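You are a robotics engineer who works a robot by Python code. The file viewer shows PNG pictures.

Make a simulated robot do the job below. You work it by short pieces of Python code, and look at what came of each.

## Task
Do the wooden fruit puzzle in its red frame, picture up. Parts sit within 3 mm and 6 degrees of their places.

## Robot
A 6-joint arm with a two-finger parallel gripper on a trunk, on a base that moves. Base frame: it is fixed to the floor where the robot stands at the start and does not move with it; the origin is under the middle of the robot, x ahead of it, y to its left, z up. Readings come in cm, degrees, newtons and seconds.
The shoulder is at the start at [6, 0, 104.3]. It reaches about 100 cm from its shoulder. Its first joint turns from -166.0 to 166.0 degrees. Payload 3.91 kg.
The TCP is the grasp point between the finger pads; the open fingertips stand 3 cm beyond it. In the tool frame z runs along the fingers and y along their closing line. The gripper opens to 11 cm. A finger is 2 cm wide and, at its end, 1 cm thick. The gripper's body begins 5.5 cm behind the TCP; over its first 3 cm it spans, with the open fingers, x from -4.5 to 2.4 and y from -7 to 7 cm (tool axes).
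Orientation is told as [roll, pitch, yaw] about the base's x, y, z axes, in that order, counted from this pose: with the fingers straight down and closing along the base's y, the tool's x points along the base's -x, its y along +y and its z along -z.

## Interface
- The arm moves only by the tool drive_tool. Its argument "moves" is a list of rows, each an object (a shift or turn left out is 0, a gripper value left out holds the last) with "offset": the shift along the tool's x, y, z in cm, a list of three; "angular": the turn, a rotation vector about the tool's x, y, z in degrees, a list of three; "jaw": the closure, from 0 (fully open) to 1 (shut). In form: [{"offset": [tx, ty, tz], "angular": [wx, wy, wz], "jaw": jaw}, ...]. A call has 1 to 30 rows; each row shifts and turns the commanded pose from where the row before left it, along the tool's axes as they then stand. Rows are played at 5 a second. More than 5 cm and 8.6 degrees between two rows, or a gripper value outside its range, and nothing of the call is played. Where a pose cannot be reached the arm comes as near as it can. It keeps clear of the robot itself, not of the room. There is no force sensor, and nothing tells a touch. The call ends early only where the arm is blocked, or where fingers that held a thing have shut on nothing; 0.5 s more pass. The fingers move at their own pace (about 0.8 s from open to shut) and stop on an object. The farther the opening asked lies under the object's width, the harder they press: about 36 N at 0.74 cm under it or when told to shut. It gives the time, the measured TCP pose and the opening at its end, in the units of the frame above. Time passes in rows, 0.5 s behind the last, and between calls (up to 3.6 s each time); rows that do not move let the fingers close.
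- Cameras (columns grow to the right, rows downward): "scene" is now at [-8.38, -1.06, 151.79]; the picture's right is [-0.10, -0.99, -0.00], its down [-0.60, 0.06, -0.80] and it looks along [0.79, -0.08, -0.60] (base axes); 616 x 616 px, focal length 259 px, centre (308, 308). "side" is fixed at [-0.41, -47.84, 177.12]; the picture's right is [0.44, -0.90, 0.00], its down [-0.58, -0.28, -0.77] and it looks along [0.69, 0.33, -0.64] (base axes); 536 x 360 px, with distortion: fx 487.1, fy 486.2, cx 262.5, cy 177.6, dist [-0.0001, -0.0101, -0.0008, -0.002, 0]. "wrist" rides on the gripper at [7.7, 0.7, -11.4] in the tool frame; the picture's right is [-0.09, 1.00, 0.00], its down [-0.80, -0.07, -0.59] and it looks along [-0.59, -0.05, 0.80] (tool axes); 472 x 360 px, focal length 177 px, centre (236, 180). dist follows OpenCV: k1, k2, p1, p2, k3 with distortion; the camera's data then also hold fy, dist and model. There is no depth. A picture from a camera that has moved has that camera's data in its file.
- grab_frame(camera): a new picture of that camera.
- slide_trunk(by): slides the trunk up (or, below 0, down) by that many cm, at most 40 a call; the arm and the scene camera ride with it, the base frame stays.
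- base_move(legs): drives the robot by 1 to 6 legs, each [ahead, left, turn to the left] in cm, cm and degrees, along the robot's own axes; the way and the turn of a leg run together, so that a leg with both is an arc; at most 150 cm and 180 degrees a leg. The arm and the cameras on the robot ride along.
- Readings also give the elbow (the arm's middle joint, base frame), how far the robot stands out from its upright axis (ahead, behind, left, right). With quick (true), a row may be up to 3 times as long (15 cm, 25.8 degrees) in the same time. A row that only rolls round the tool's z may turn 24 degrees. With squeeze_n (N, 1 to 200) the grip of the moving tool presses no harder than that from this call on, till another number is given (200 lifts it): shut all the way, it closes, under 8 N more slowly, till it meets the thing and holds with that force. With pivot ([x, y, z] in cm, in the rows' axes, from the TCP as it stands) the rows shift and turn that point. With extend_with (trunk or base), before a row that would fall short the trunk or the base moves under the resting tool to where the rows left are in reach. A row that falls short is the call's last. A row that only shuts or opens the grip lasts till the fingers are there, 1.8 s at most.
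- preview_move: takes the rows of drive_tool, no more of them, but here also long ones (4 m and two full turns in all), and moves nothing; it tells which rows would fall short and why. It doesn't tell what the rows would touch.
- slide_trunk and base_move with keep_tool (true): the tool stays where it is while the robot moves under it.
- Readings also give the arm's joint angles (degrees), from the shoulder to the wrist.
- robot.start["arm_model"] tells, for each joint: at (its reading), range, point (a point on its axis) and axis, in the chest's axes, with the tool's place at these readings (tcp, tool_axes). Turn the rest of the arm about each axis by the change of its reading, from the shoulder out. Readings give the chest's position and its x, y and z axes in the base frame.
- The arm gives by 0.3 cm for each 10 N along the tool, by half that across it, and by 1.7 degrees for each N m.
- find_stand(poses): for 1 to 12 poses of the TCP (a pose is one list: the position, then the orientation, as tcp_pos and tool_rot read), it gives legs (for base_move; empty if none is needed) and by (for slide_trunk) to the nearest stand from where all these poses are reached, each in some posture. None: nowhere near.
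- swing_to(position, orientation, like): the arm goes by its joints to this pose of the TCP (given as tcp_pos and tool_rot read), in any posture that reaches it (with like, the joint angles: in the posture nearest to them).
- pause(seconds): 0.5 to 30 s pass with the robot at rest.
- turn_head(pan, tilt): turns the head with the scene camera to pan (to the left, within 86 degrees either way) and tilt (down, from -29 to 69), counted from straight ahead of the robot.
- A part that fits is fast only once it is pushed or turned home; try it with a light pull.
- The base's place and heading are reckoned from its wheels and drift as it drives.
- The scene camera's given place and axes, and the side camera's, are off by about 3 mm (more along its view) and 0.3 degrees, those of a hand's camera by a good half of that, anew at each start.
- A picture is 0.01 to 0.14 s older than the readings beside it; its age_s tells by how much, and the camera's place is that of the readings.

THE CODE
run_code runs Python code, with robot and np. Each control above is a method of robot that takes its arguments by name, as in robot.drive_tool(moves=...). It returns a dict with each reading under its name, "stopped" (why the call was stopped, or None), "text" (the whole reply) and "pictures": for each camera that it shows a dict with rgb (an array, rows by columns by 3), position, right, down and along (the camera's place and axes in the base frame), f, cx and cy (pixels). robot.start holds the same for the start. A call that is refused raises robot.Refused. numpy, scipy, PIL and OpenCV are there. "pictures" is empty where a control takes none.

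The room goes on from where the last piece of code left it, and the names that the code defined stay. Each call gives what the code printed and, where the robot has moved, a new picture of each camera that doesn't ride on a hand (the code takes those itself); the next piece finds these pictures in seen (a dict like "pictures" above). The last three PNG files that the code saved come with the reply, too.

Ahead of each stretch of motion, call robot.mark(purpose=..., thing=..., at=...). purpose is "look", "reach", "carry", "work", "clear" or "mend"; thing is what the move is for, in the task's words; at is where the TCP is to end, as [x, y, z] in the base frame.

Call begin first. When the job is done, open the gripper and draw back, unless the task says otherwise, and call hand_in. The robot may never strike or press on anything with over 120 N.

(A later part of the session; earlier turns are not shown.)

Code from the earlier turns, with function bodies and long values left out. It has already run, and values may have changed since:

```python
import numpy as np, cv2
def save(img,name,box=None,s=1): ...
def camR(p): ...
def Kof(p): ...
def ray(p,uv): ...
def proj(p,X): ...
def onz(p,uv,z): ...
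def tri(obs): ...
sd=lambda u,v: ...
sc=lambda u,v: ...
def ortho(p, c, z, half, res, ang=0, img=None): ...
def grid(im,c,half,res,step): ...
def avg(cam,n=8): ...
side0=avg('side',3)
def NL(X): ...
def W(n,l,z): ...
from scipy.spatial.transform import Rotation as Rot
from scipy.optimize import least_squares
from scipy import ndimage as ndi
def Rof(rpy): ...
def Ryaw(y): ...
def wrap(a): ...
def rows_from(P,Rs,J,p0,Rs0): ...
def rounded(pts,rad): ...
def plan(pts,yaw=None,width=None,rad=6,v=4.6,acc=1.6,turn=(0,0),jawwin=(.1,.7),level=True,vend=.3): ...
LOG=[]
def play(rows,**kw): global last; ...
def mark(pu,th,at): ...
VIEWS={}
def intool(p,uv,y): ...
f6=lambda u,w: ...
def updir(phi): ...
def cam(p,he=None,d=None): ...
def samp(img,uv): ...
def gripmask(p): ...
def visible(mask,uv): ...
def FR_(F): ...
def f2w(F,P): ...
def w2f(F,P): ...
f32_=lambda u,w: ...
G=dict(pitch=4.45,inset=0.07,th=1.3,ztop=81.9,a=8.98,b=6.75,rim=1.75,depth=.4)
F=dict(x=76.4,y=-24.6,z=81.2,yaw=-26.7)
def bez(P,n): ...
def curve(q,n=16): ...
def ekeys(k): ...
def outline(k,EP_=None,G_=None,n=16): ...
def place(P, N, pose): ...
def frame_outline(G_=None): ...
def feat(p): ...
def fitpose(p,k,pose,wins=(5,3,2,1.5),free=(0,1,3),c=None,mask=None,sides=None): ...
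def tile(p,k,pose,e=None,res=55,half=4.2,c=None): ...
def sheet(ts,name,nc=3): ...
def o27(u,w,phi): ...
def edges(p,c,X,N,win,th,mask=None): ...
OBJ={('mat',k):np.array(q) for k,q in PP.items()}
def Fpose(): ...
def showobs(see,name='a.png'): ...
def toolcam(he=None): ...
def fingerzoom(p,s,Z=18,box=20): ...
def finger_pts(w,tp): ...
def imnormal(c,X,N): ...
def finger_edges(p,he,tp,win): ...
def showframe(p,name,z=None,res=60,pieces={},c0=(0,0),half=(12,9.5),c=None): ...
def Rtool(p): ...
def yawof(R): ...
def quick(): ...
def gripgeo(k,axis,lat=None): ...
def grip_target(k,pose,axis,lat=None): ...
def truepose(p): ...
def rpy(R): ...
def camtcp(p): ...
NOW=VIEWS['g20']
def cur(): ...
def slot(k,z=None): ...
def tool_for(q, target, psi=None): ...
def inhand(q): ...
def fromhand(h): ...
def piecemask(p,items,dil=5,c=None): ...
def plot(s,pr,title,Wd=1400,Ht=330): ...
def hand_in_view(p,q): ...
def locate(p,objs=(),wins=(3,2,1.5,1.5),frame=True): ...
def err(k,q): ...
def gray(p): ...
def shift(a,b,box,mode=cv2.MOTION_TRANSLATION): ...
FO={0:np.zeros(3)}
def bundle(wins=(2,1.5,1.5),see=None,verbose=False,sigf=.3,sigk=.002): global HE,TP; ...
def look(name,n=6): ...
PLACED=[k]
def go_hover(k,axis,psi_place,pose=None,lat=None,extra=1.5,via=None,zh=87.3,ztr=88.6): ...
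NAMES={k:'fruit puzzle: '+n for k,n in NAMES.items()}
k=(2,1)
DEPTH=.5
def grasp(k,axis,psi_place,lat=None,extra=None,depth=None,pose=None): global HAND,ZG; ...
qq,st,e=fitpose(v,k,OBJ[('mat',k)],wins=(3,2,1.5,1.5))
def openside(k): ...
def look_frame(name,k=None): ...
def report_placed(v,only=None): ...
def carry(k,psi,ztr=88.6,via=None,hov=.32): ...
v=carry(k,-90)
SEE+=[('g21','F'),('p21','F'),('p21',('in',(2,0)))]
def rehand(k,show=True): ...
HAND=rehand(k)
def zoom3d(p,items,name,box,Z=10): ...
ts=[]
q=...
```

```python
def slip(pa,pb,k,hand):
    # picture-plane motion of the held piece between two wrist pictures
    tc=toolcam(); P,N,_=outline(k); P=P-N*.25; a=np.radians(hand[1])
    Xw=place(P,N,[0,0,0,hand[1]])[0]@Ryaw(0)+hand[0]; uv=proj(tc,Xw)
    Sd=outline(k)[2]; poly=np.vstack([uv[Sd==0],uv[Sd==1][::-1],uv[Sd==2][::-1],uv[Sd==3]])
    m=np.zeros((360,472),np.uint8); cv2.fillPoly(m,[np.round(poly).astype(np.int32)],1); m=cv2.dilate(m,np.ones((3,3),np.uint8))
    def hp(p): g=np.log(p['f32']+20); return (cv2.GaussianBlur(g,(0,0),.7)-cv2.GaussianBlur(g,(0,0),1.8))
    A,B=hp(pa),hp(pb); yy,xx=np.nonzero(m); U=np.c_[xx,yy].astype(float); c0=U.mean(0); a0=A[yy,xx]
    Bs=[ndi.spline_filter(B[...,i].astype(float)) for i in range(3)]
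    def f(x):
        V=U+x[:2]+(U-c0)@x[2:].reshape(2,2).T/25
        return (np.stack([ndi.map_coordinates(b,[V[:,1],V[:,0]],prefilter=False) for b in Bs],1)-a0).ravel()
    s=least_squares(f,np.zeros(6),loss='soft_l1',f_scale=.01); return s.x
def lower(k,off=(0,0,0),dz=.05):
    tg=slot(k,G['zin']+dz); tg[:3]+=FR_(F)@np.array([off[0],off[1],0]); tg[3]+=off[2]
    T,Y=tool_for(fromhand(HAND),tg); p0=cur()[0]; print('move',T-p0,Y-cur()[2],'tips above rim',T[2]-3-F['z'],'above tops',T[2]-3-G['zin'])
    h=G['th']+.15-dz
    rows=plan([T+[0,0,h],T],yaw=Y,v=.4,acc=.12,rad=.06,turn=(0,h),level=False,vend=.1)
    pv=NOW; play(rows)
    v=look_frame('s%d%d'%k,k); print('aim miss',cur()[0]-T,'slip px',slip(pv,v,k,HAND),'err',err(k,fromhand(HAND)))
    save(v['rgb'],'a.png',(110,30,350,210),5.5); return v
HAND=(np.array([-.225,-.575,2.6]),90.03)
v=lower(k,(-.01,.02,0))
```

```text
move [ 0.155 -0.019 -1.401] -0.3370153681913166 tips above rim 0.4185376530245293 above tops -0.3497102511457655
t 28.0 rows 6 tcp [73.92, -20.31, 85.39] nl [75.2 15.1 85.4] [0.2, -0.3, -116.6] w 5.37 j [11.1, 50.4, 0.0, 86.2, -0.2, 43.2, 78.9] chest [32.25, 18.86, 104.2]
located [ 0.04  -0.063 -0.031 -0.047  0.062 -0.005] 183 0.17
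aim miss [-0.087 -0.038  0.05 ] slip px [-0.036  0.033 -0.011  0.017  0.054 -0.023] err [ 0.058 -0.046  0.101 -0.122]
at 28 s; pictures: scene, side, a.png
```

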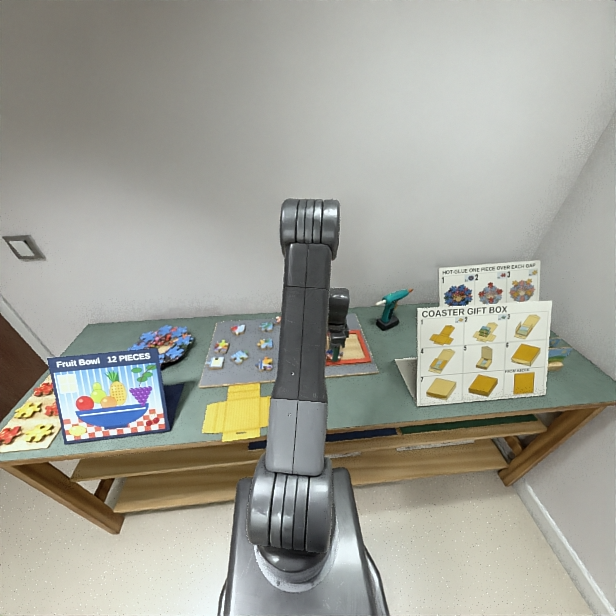

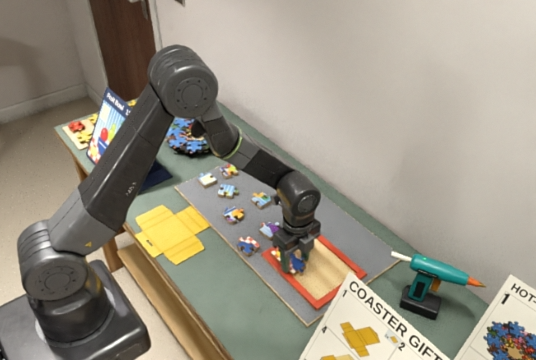

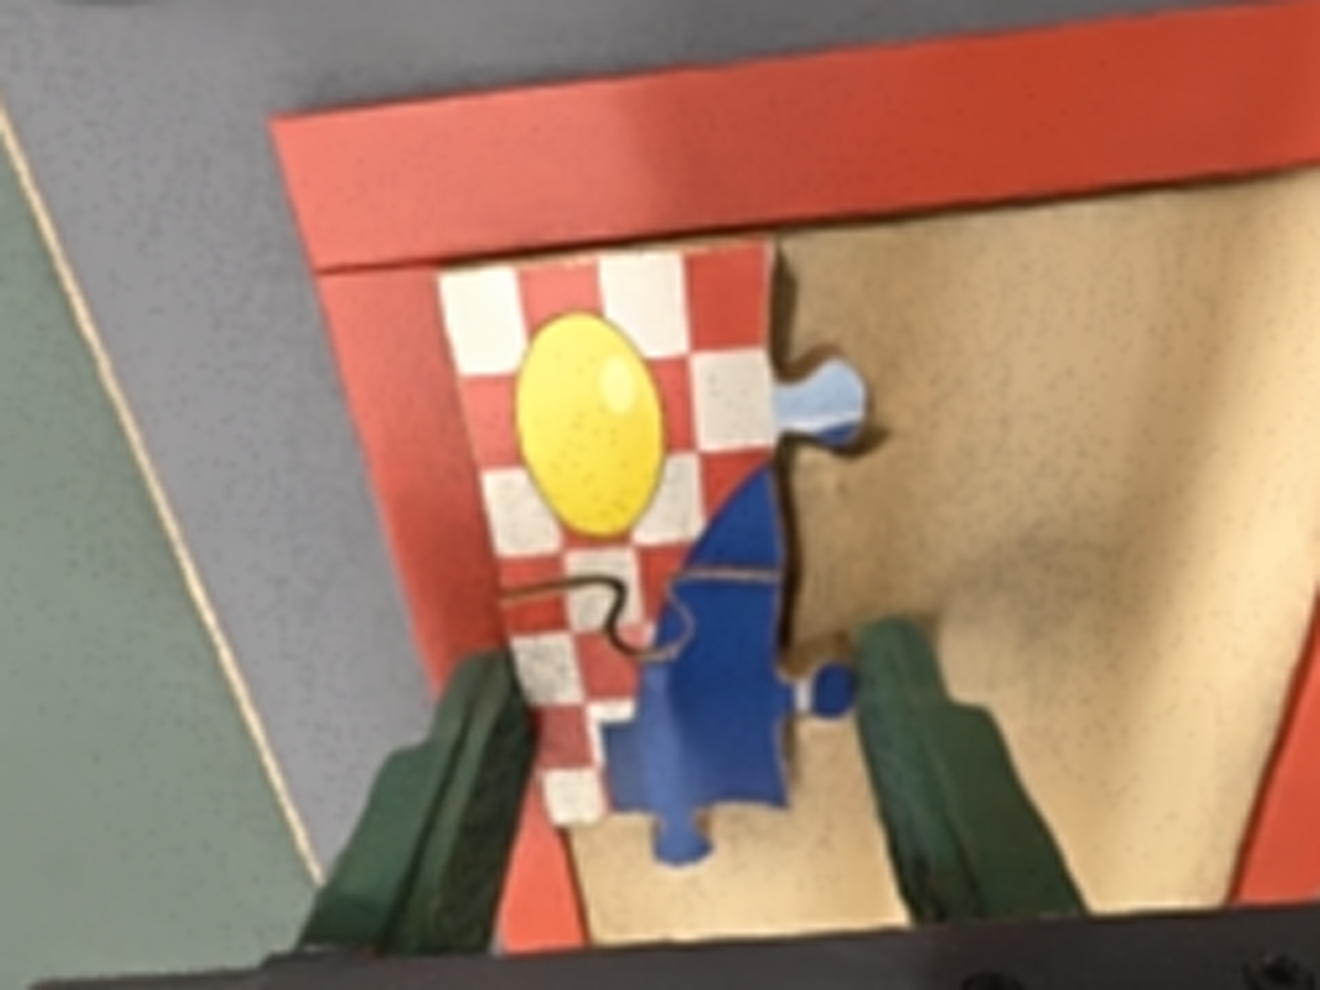

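```python
def release(k,width):
    pv=NOW; q=fromhand(HAND); mark('clear',NAMES[k],cur()[0]+[0,0,3])
    play([{'jaw':1-width/11}])
    q[2]=G['zin']; OBJ[('in',k)]=q; PLACED.append(k)
    v=look_frame('r%d%d'%k); print('settle px',slip(pv,v,k,HAND),'hand moved',cur()[0]-truepose(pv)[0])
    out,ts=report_placed(v); v['placed']=out
    save(v['rgb'],'a.png',(0,0,472,260),3)
    showframe(v,'b.png',z=G['zin'],res=80,c0=w2f(F,slot(k)[:3])[:2],half=(8,6)); return v
report_placed(v)
v=release(k,6.0)
```

```text
placed (2, 0) [-0.024  0.032  0.    -0.346] (93, 0.29)
t 28.6 rows 1 tcp [73.85, -20.32, 85.26] nl [75.1 15.  85.3] [0.1, -0.2, -116.6] w 5.96 j [11.0, 50.5, 0.0, 86.1, -0.2, 43.3, 79.0] chest [32.25, 18.86, 104.2]
located [-0.042  0.007  0.053 -0.061  0.082  0.044] 179 0.18
settle px [-0.048  0.127 -0.032  0.033 -0.01  -0.038] hand moved [ 0.096 -0.001 -0.117]
 placed (2, 0) [-0.013  0.037  0.    -0.152] (142, 0.34)
 placed (2, 1) [-0.002  0.021  0.     0.423] (140, 0.41)
at 29 s; pictures: scene, side, a.png, b.png
```

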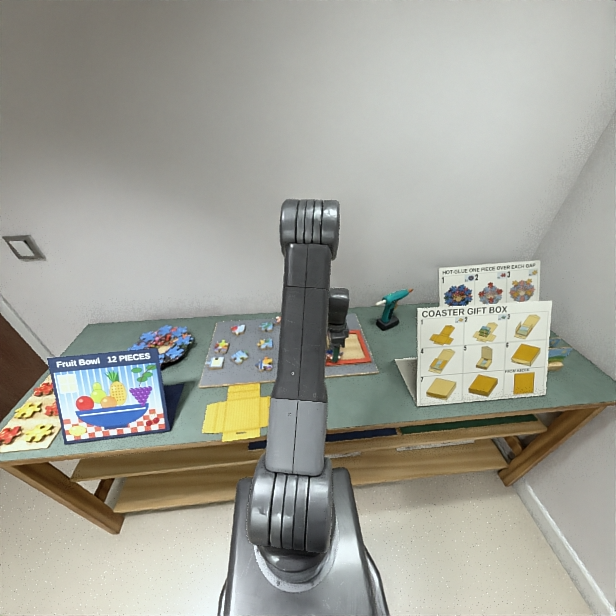

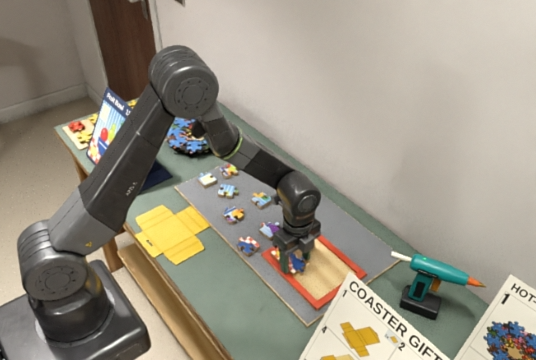

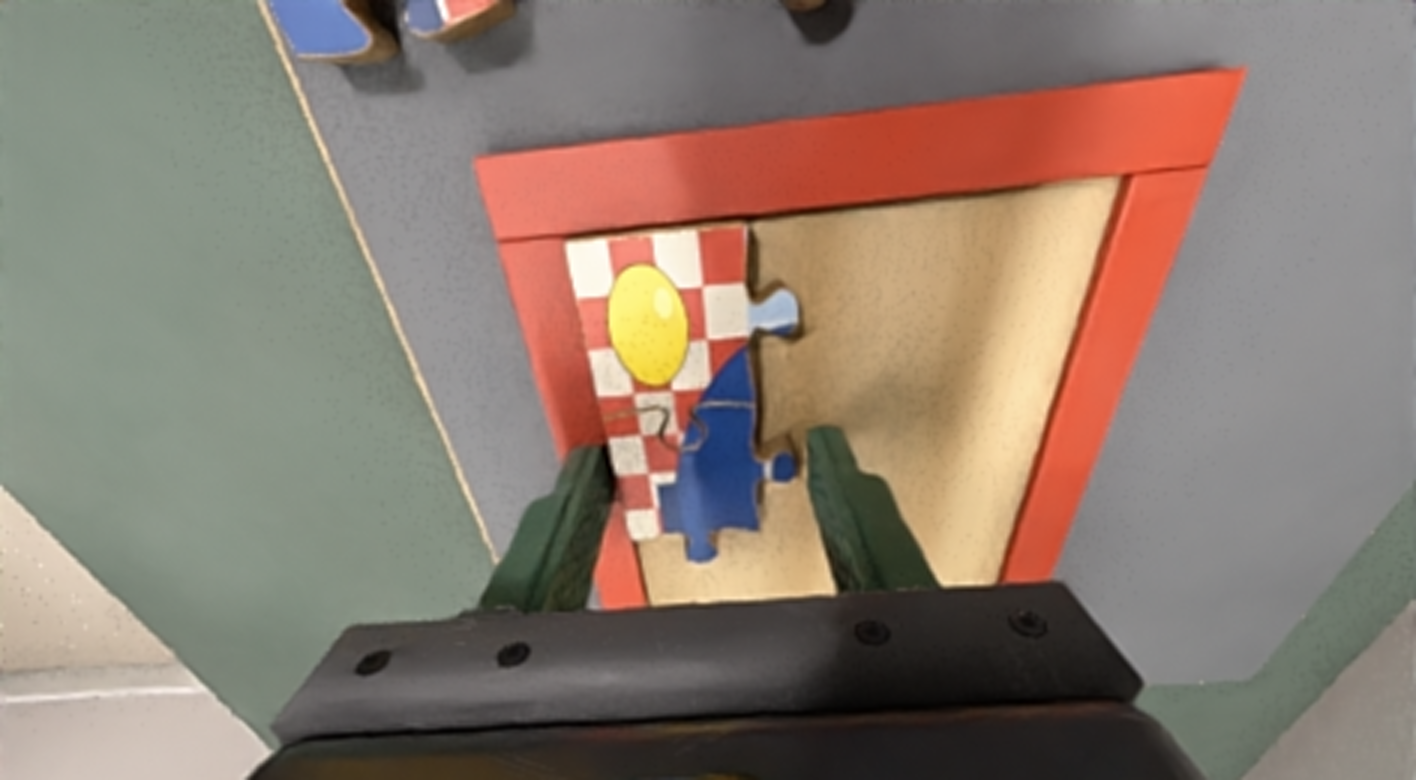

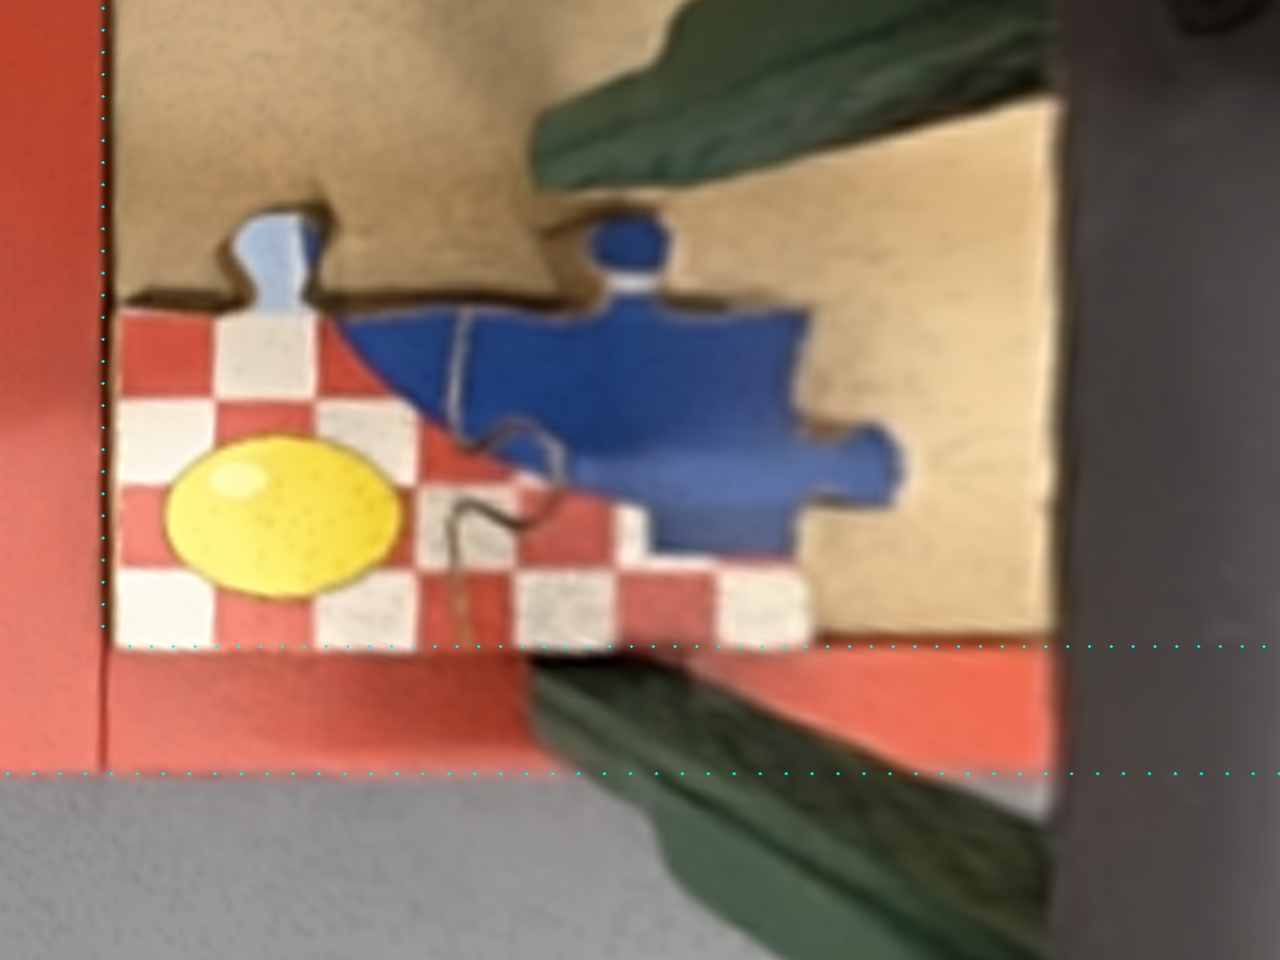

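```python
for j,q in v['placed'].items(): OBJ[('in',j)]=q
OBJ[('in',(2,1))][3]=F['yaw']
def sidecam(x):
    R=Rot.from_rotvec(x[3:],degrees=True).as_matrix()@camR(side0); c=dict(side0); c.update(position=side0['position']+x[:3],right=R[:,0],down=R[:,1],along=R[:,2]); return c
Z0=np.zeros((360,472),bool); F0=Fpose(); F0[[0,1,3]]+=FO[0]
items=[place(*outline(j)[:2],OBJ[('mat',j)]) for j in [(2,0),(2,1),(1,3),(0,2),(0,3),(1,0)]]+[place(*frame_outline()[:2],F0)]
X=np.vstack([i[0] for i in items]);N=np.vstack([i[1] for i in items]); xs=np.zeros(6)
for win in(4,3,2,1.5,1.2,1):
    e=edges(side0,sidecam(xs),X,N,win,1,Z0); ok=e['ok']
    xs=least_squares(lambda x:np.r_[((proj(sidecam(x),X[ok])-e['uv'][ok])*e['n'][ok]).sum(1),x/[1,1,1,.5,.5,.5]],xs,loss='soft_l1',f_scale=.3).x
print(xs); SC=sidecam(xs)
def o22(u,w,phi):
    a=np.radians(-25); XY=np.array([90,-10])+(u/22-33)*np.array([np.sin(a),-np.cos(a)])+(20-w/22)*np.array([np.cos(a),np.sin(a)])
    return np.r_[onz(SC,proj(side0,np.r_[XY,81.3]),G['ztop'])[0],-25+phi]
ts=[]
for j,a in {(0,0):(147,606,180),(0,1):(322,572,42),(1,1):(160,440,-8),(1,2):(528,672,-90),(2,2):(792,752,180),(2,3):(672,153,78)}.items():
    best=None
    for dy in(-8,0,8):
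        q,st,e=fitpose(side0,j,o22(*a)+[0,0,0,dy],wins=(2,1.5,1.2,1),c=SC,mask=Z0)
        if best is None or st[0]/st[1]>best[1][0]/best[1][1]: best=(q,st,e)
    q,st,e=best; OBJ[('mat',j)]=q; print(j,NL(q[:3]),wrap(q[3]-F['yaw']),st); ts.append(tile(side0,j,q,None,c=SC))
ts+=[tile(VIEWS['p21'],(2,2),OBJ[('mat',(2,2))]),tile(VIEWS['over'],(2,3),OBJ[('mat',(2,3))]),tile(VIEWS['over'],(0,1),OBJ[('mat',(0,1))])]
sheet(ts,'a.png')
v2=look_frame('r21b'); print(cur()[0]-truepose(v)[0], v2['position']-v['position'])
```

```text
[-0.377  0.645 -0.045 -0.195  0.047 -0.154]
(0, 0) [[75.5 56.4 82.1]] -179.66407548284752 (145, 0.34)
(0, 1) [[77.5 48.6 82.1]] 38.853463327263626 (163, 0.3)
(1, 1) [[83.3 55.9 82.1]] -6.036800772395765 (174, 0.32)
(1, 2) [[73.1 39.2 82.1]] -90.81196636627664 (181, 0.3)
(2, 2) [[69.7 27.4 82.1]] -176.1719230954185 (156, 0.34)
(2, 3) [[96.7 33.7 82.1]] 77.27736843007364 (146, 0.38)
located [-0.041  0.005  0.051 -0.053  0.078  0.047] 181 0.19
[ 0.001 -0.002 -0.002] [0. 0. 0.]
at 29 s; pictures: a.png
```

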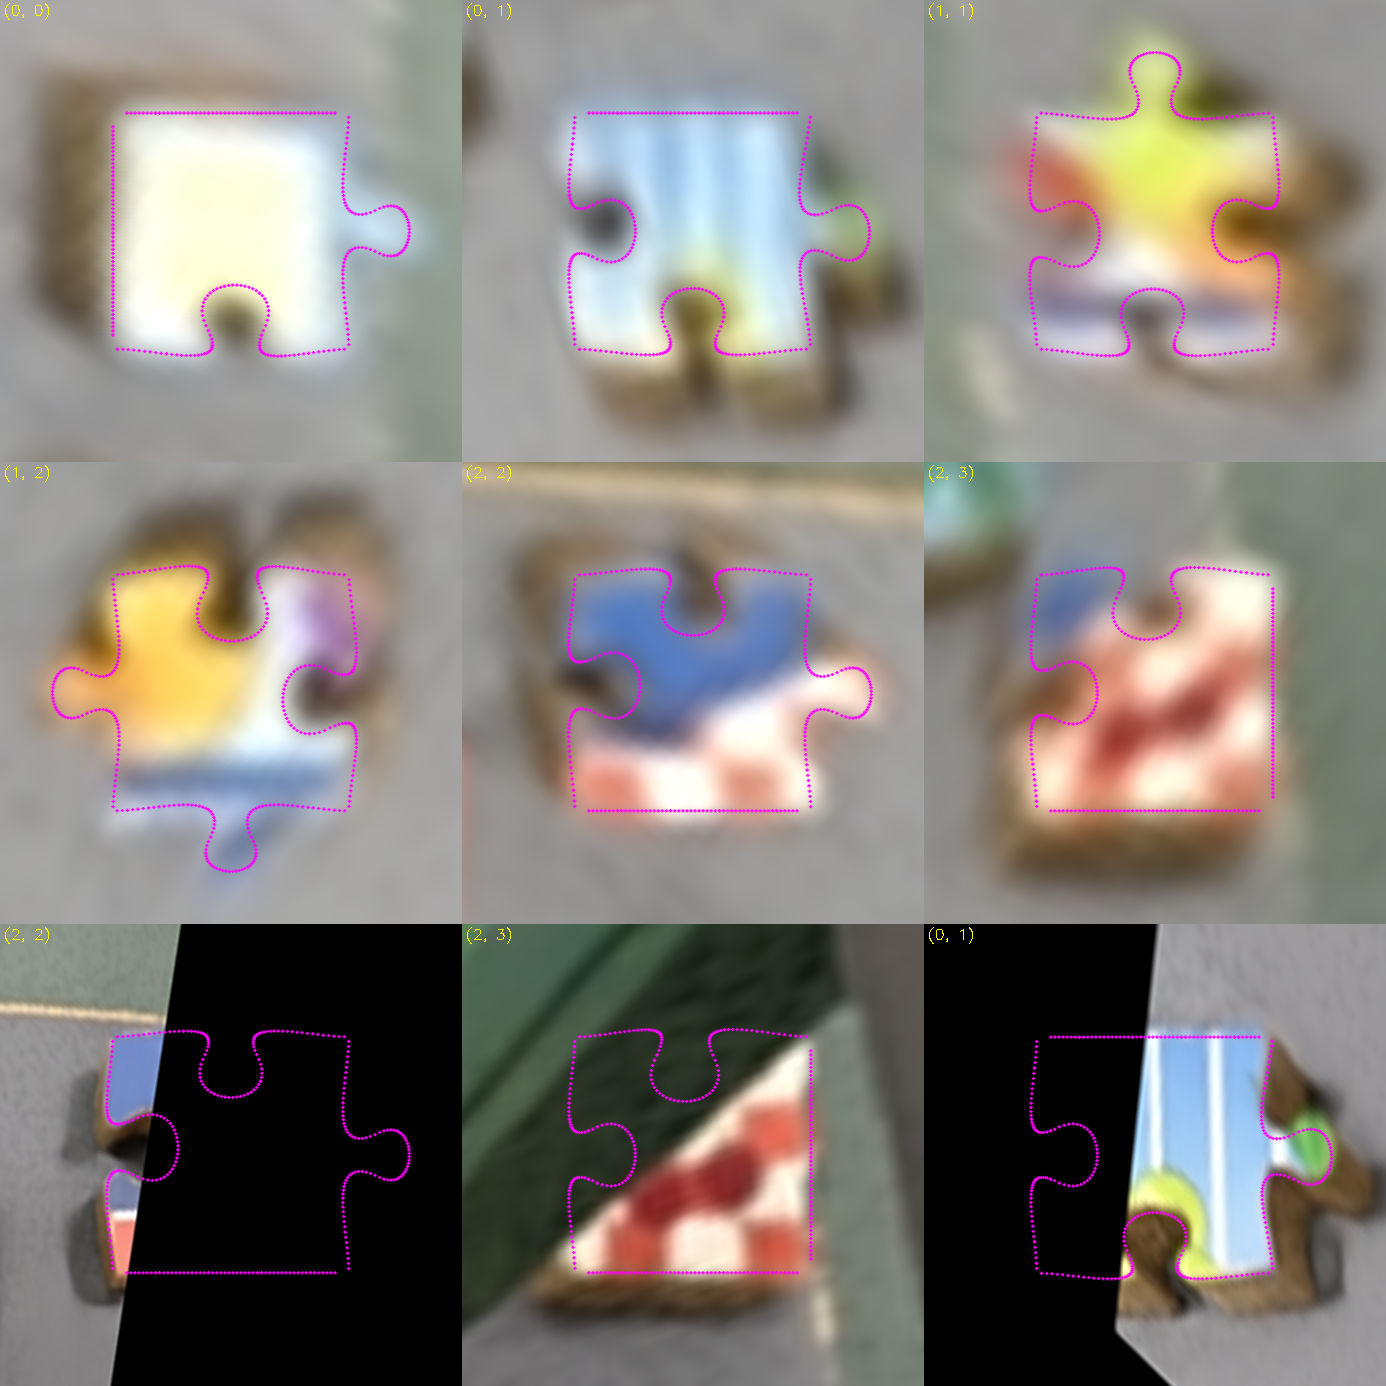

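```python
a,b=gray(VIEWS['s21']),gray(VIEWS['r21'])
save(np.clip(128+3*(b-a),0,255).astype(np.uint8),'a.png',(0,0,472,260),3)
for n_,bx in [('lemon',(192,82,245,128)),('corner',(370,15,425,70)),('corner2',(150,42,185,85)),('blue',(92,2,175,30))]: print(n_,shift(a,b,bx))
showframe(VIEWS['s21'],'b.png',z=G['zin'],res=110,c0=(-4.4,-4.4),half=(5,3.5)); showframe(VIEWS['r21'],'c.png',z=G['zin'],res=110,c0=(-4.4,-4.4),half=(5,3.5))
print(LOG[-2]['text'])
```

```text
lemon (0.995, array([ 1.   ,  0.   , -1.212,  0.   ,  1.   ,  1.051], dtype=float32))
corner (0.98, array([ 1.   ,  0.   , -0.653,  0.   ,  1.   ,  0.897], dtype=float32))
corner2 (0.977, array([ 1.   ,  0.   , -1.491,  0.   ,  1.   ,  0.898], dtype=float32))
blue (0.986, array([ 1.   ,  0.   , -1.447,  0.   ,  1.   ,  1.087], dtype=float32))
time: 28.0
tcp_pos: [73.92, -20.31, 85.39]
tool_rot: [0.2, -0.3, -116.6]
gripper_width: 5.37
joint angles: [11.1, 50.4, 0.0, 86.2, -0.2, 43.2, 78.9]
elbow: [60.88, -2.14, 135.45]
joints allow a turn about the tool's z of: [90.0, -250.0]
trunk travel left (down, up): [-45.8, 8.2]
robot x, y, heading: [31.87, 19.07, -26.6]
stands out: [61.5, 28.0, 28.0, 28.0]
chest position: [32.25, 18.86, 104.2]
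chest axes: [[0.8927, -0.4507, -0.0015], [0.4507, 0.8927, 0.0005], [0.0011, -0.0011, 1.0]]
head pan, tilt: [-5.7, 37.2]
at 29 s; pictures: a.png, b.png, c.png
```

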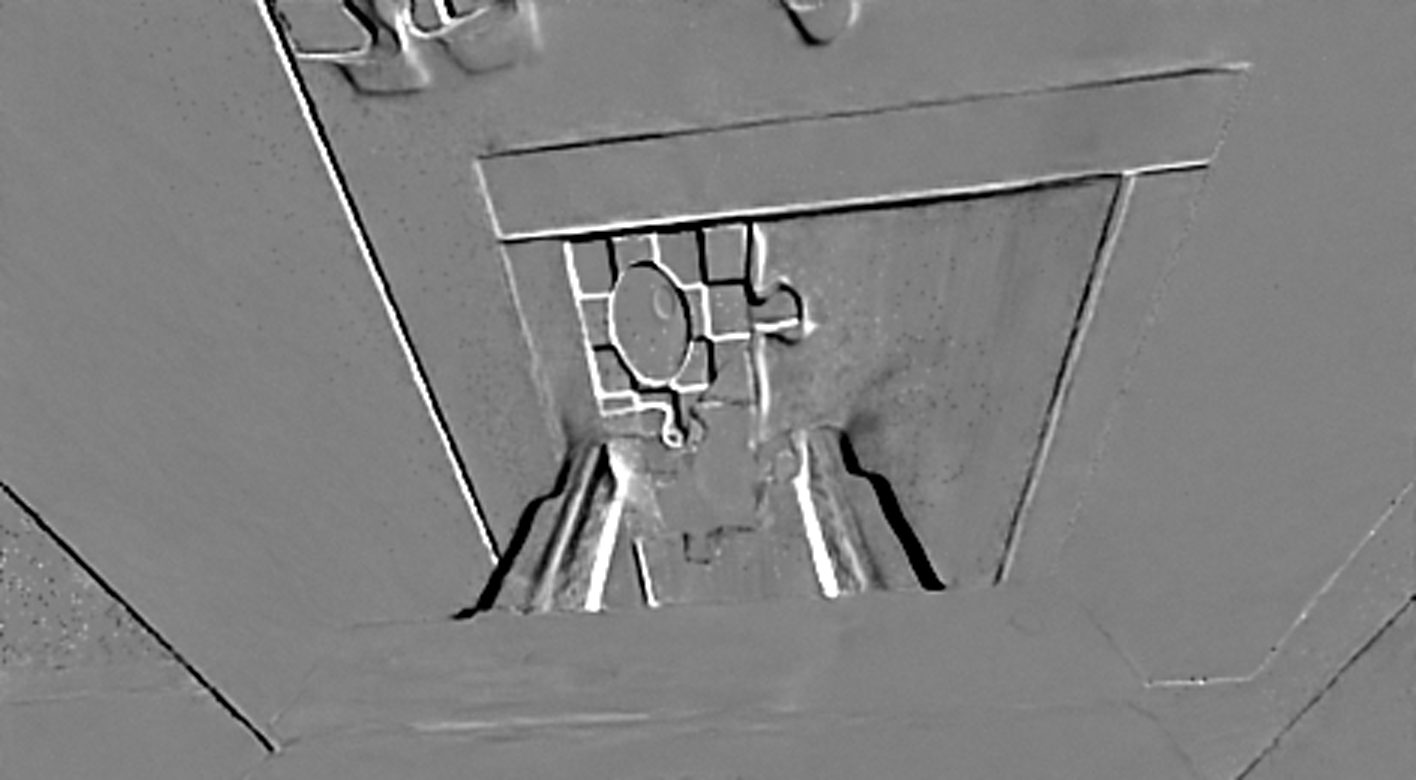

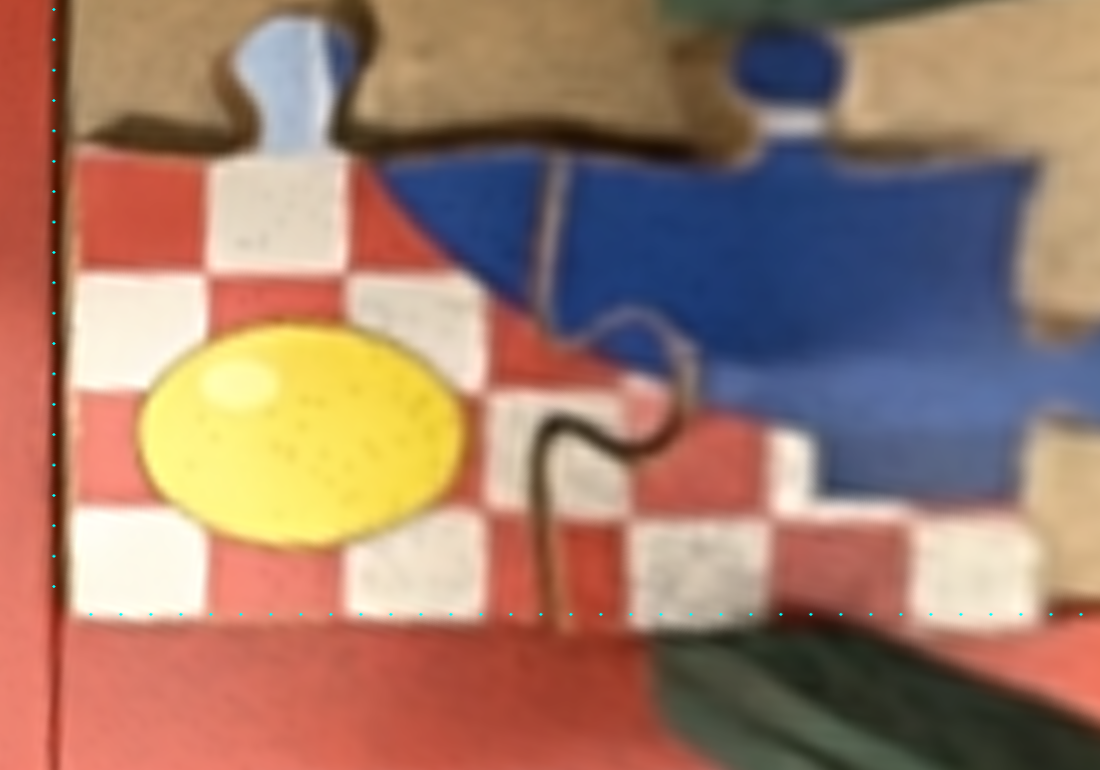

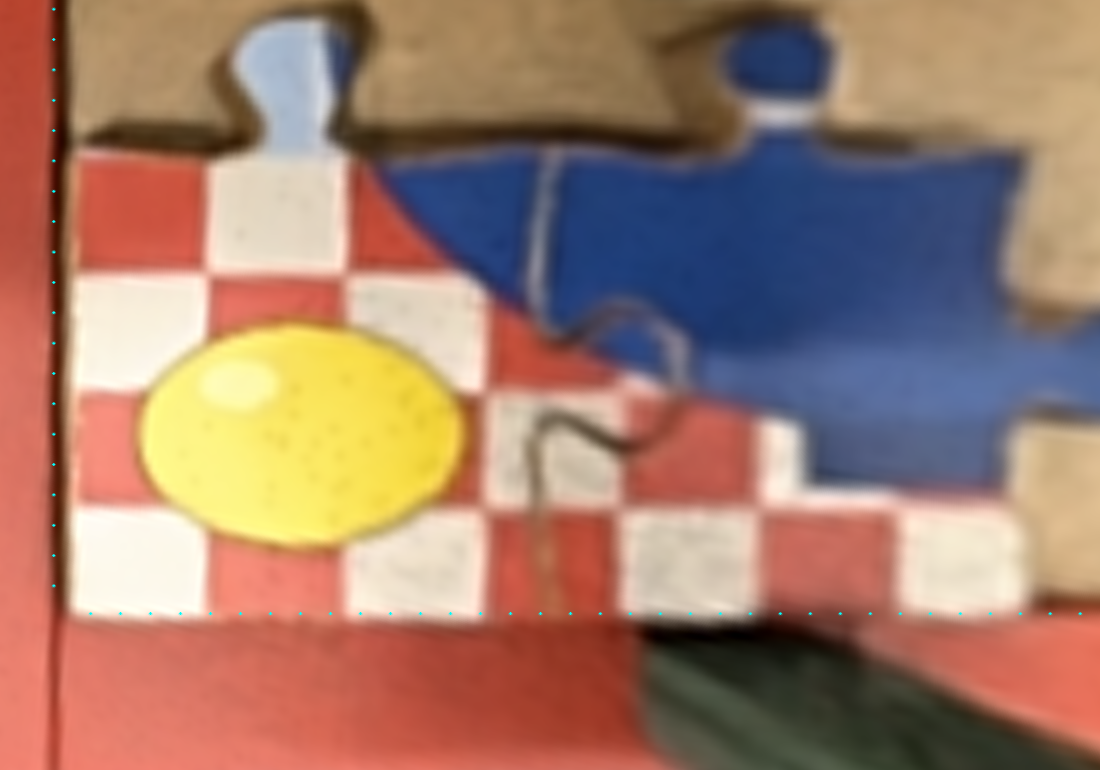

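```python
def hover_fit(v,k,others=(),frame=True,vn=None):
    vn=vn or 'h%d%d'%k
    v['fmask']=piecemask(v,[(j,OBJ[('in',j)]) for j in PLACED]+[(j,OBJ[('mat',j)]) for j in NAMES if j not in PLACED])
    if frame: locate(v); SEE.append((vn,'F'))
    for j in (k,)+tuple(others):
        q,st,e=fitpose(v,j,OBJ[('mat',j)],wins=(4,3,2,1.5)); print(j,q-OBJ[('mat',j)],st)
        if not any(s[1]==('mat',j) for s in SEE): OBJ[('mat',j)]=q
        SEE.append((vn,('mat',j)))
    bundle((3,2,1.5,1.5)); print('d',v['d'])
    save(v['rgb'],'a.png',(0,0,472,260),3); showobs([(vn,('mat',j)) for j in (k,)+tuple(others)],'b.png')
k=(2,2)
v=go_hover(k,'TB',90,ztr=87.8)
hover_fit(v,k,[(1,3)])
```

```text
t 31.2 rows 7 tcp [74.53, -6.99, 87.43] nl [69.7 27.2 87.4] [0.0, -0.2, -112.9] w 5.96 j [-3.4, 42.2, 0.0, 100.3, -0.2, 37.3, 89.6] chest [32.24, 18.93, 104.15]
located [-0.001  0.086 -0.018 -0.001 -0.032 -0.032] 70 0.14
(2, 2) [ 0.008 -0.015  0.     0.76 ] (159, 0.5)
(1, 3) [ 0.023 -0.107  0.     0.086] (155, 0.38)
HE [ 0.147  0.099 -0.11   0.127 -0.041  0.037  0.058 -0.   ] TP [0.067 0.968]
G ['pitch', 'inset', 'th', 'ztop', 'a', 'b', 'rim', 'eb', 'zin'] [ 4.381  0.059  1.137 82.203  8.823  6.658  1.67   0.488 82.777] +- [0.012 0.004 0.014 0.05  0.019 0.013 0.005 0.067 0.052]
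F [ 76.308 -24.18   81.999 -26.356] [0.025 0.026 0.048 0.085] {0: array([ 0.048, -0.096, -0.344])}
worst []
d [-0.032  0.073 -0.011 -0.037 -0.036 -0.023]
at 31 s; pictures: scene, side, a.png, b.png
```

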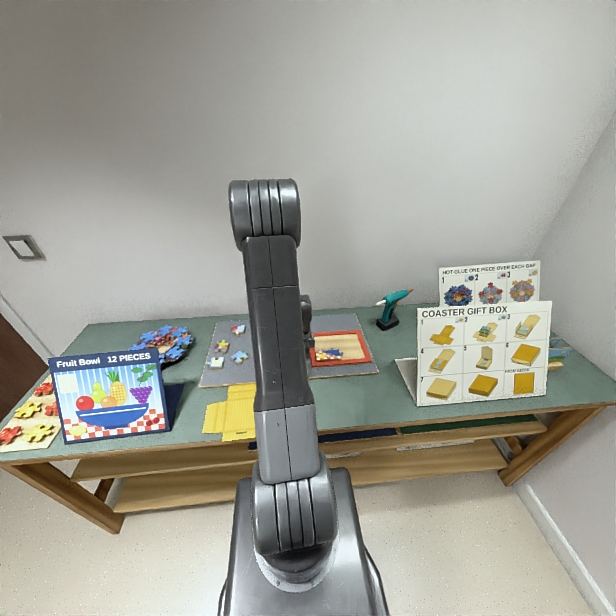

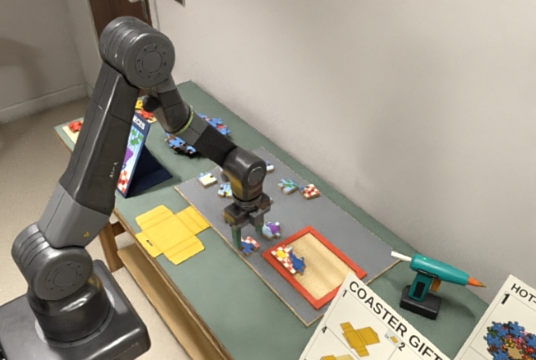

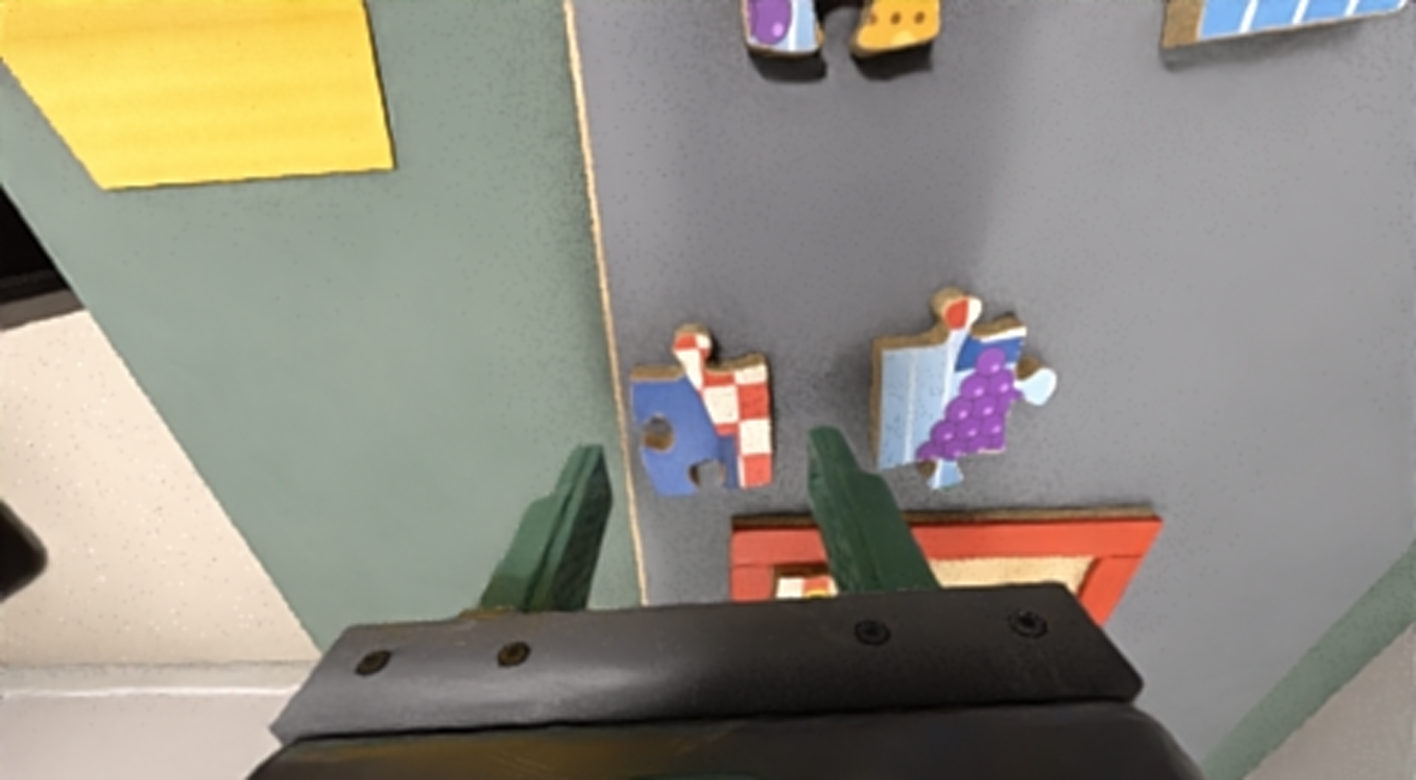

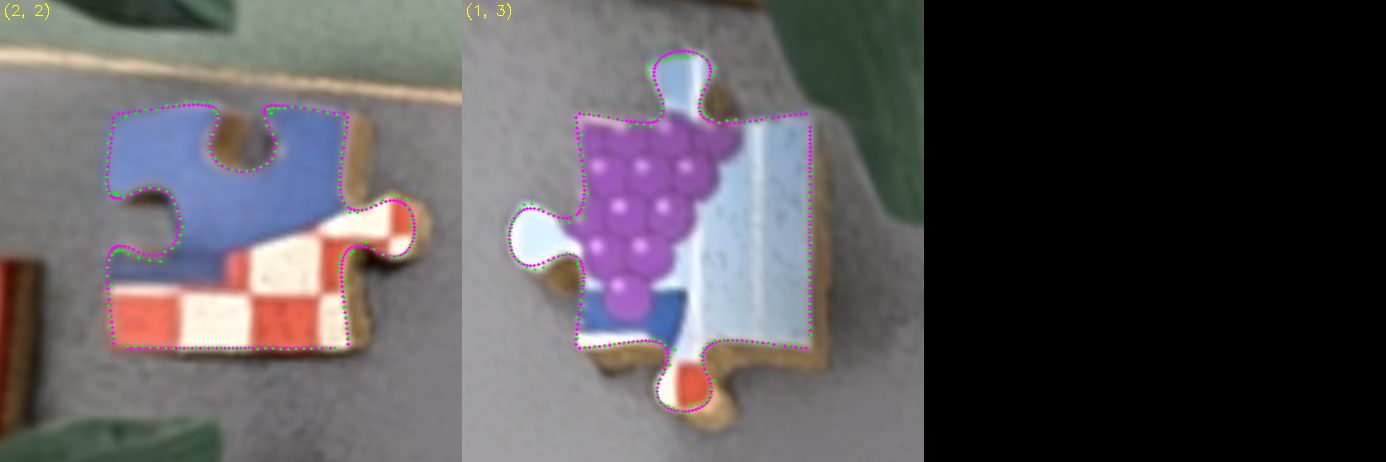

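```python
def grasp(k,axis,psi_place,lat=None,extra=None,depth=None,pose=None,refs=(),frame=True):
    global HAND
    depth=DEPTH if depth is None else depth
    q=OBJ[('mat',k)] if pose is None else pose
    g,w=grip_target(k,q,axis,lat); g[2]=q[2]+3-depth; y0=cur()[2]; Y=y0+wrap(q[3]+psi_place-y0)
    print('correction',g-cur()[0],Y-y0,'width',w,'geo',gripgeo(k,axis,lat)[0])
    rows=plan([g+[0,0,1.2],g],yaw=Y,v=1.5,acc=.5,rad=.6,turn=(0,.8),level=False,width=None if extra is None else w+extra,jawwin=(0,1))+[{'jaw':1}]
    play(rows,squeeze_n=12)
    v=look('g%d%d'%k); v['fmask']=piecemask(v,[(j,OBJ[('in',j)]) for j in PLACED]+[(j,OBJ[('mat',j)]) for j in NAMES if j not in PLACED])
    if frame or refs: locate(v,[('mat',j) for j in refs],frame=frame)
    else: v['d']=np.r_[(g-v['tcp'])*.6,0,0,0]
    print('aim miss',cur()[0]-g)
    qq,st,e=fitpose(v,k,q,wins=(3,2,1.5,1.5)); HAND=inhand(qq); print('in hand',HAND,st,'moved',qq-q)
    save(v['rgb'],'a.png',(0,0,472,260),2.5); save(tile(v,k,qq,e,80),'b.png'); return v
v=grasp(k,'TB',90,lat=0.,refs=[(1,3)],depth=.55)
```

```text
correction [-0.093  0.026 -2.673] 1.7105642865178652 width 4.423505788290692 geo [0.   0.08]
t 33.8 rows 5 tcp [74.46, -6.9, 84.59] nl [69.6 27.3 84.6] [0.0, -0.1, -111.1] w 4.42 j [-3.3, 45.6, 0.0, 100.7, -0.2, 33.6, 87.8] chest [32.22, 18.93, 104.16]
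located [-0.067  0.094  0.023 -0.043 -0.004  0.008] 190 0.24
aim miss [-0.03  -0.032  0.002]
in hand (array([0.065, 0.095, 2.452]), np.float64(270.1564833301506)) (111, 0.36) moved [0.008 0.013 0.    0.13 ]
at 34 s; pictures: scene, side, a.png, b.png
```

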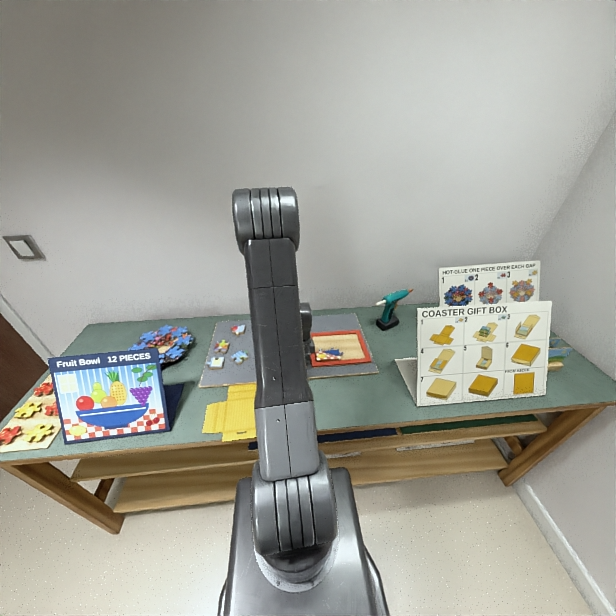

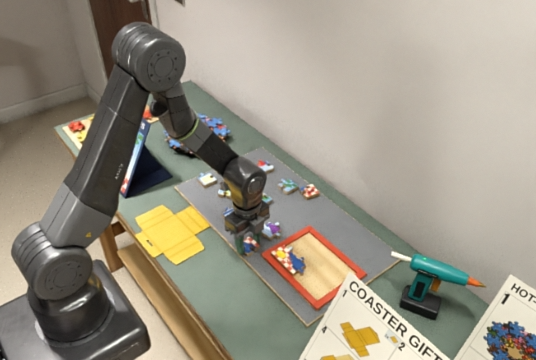

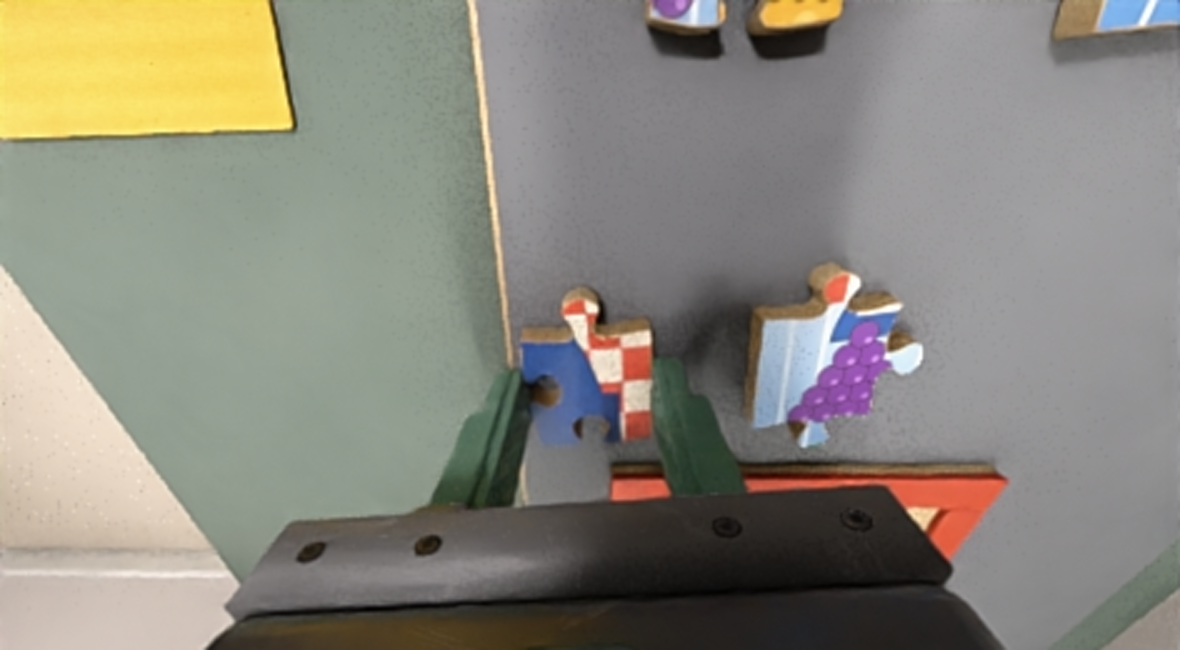

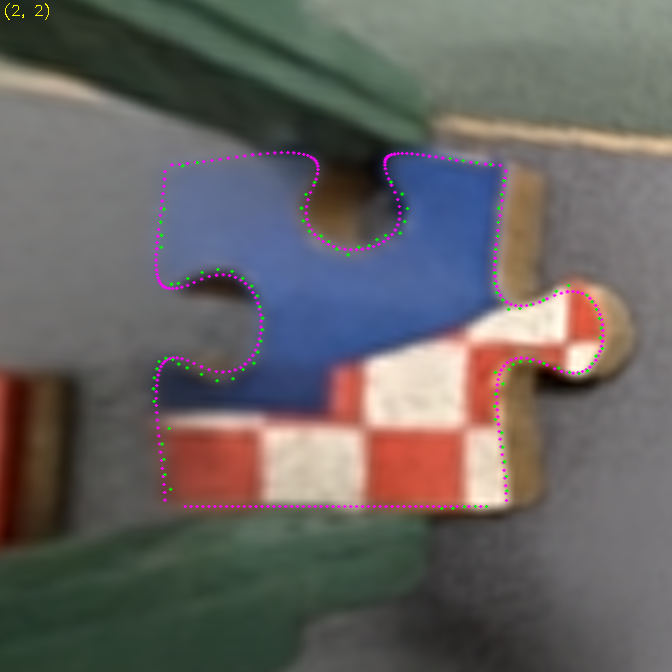

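```python
HAND=(HAND[0],wrap(HAND[1]))
v=carry(k,90)
```

```text
t 39.2 rows 25 tcp [71.52, -24.31, 86.54] nl [74.8 10.4 86.5] [0.0, 0.3, 63.7] w 4.42 j [16.0, 50.2, 0.0, 83.7, -0.5, 45.9, -106.1] chest [32.21, 18.84, 104.22]
located [-0.082 -0.01   0.045 -0.033  0.001  0.153] 212 0.19
hand (array([0.065, 0.095, 2.452]), np.float64(-89.84351666984941)) now (array([0.059, 0.112, 2.452]), np.float64(-89.54477579504052)) (101, 0.37) 
err [ 0.105 -0.024  1.304  0.625] tilt [ 0.151  0.331 63.814]
at 39 s; pictures: scene, side, a.png, b.png
```

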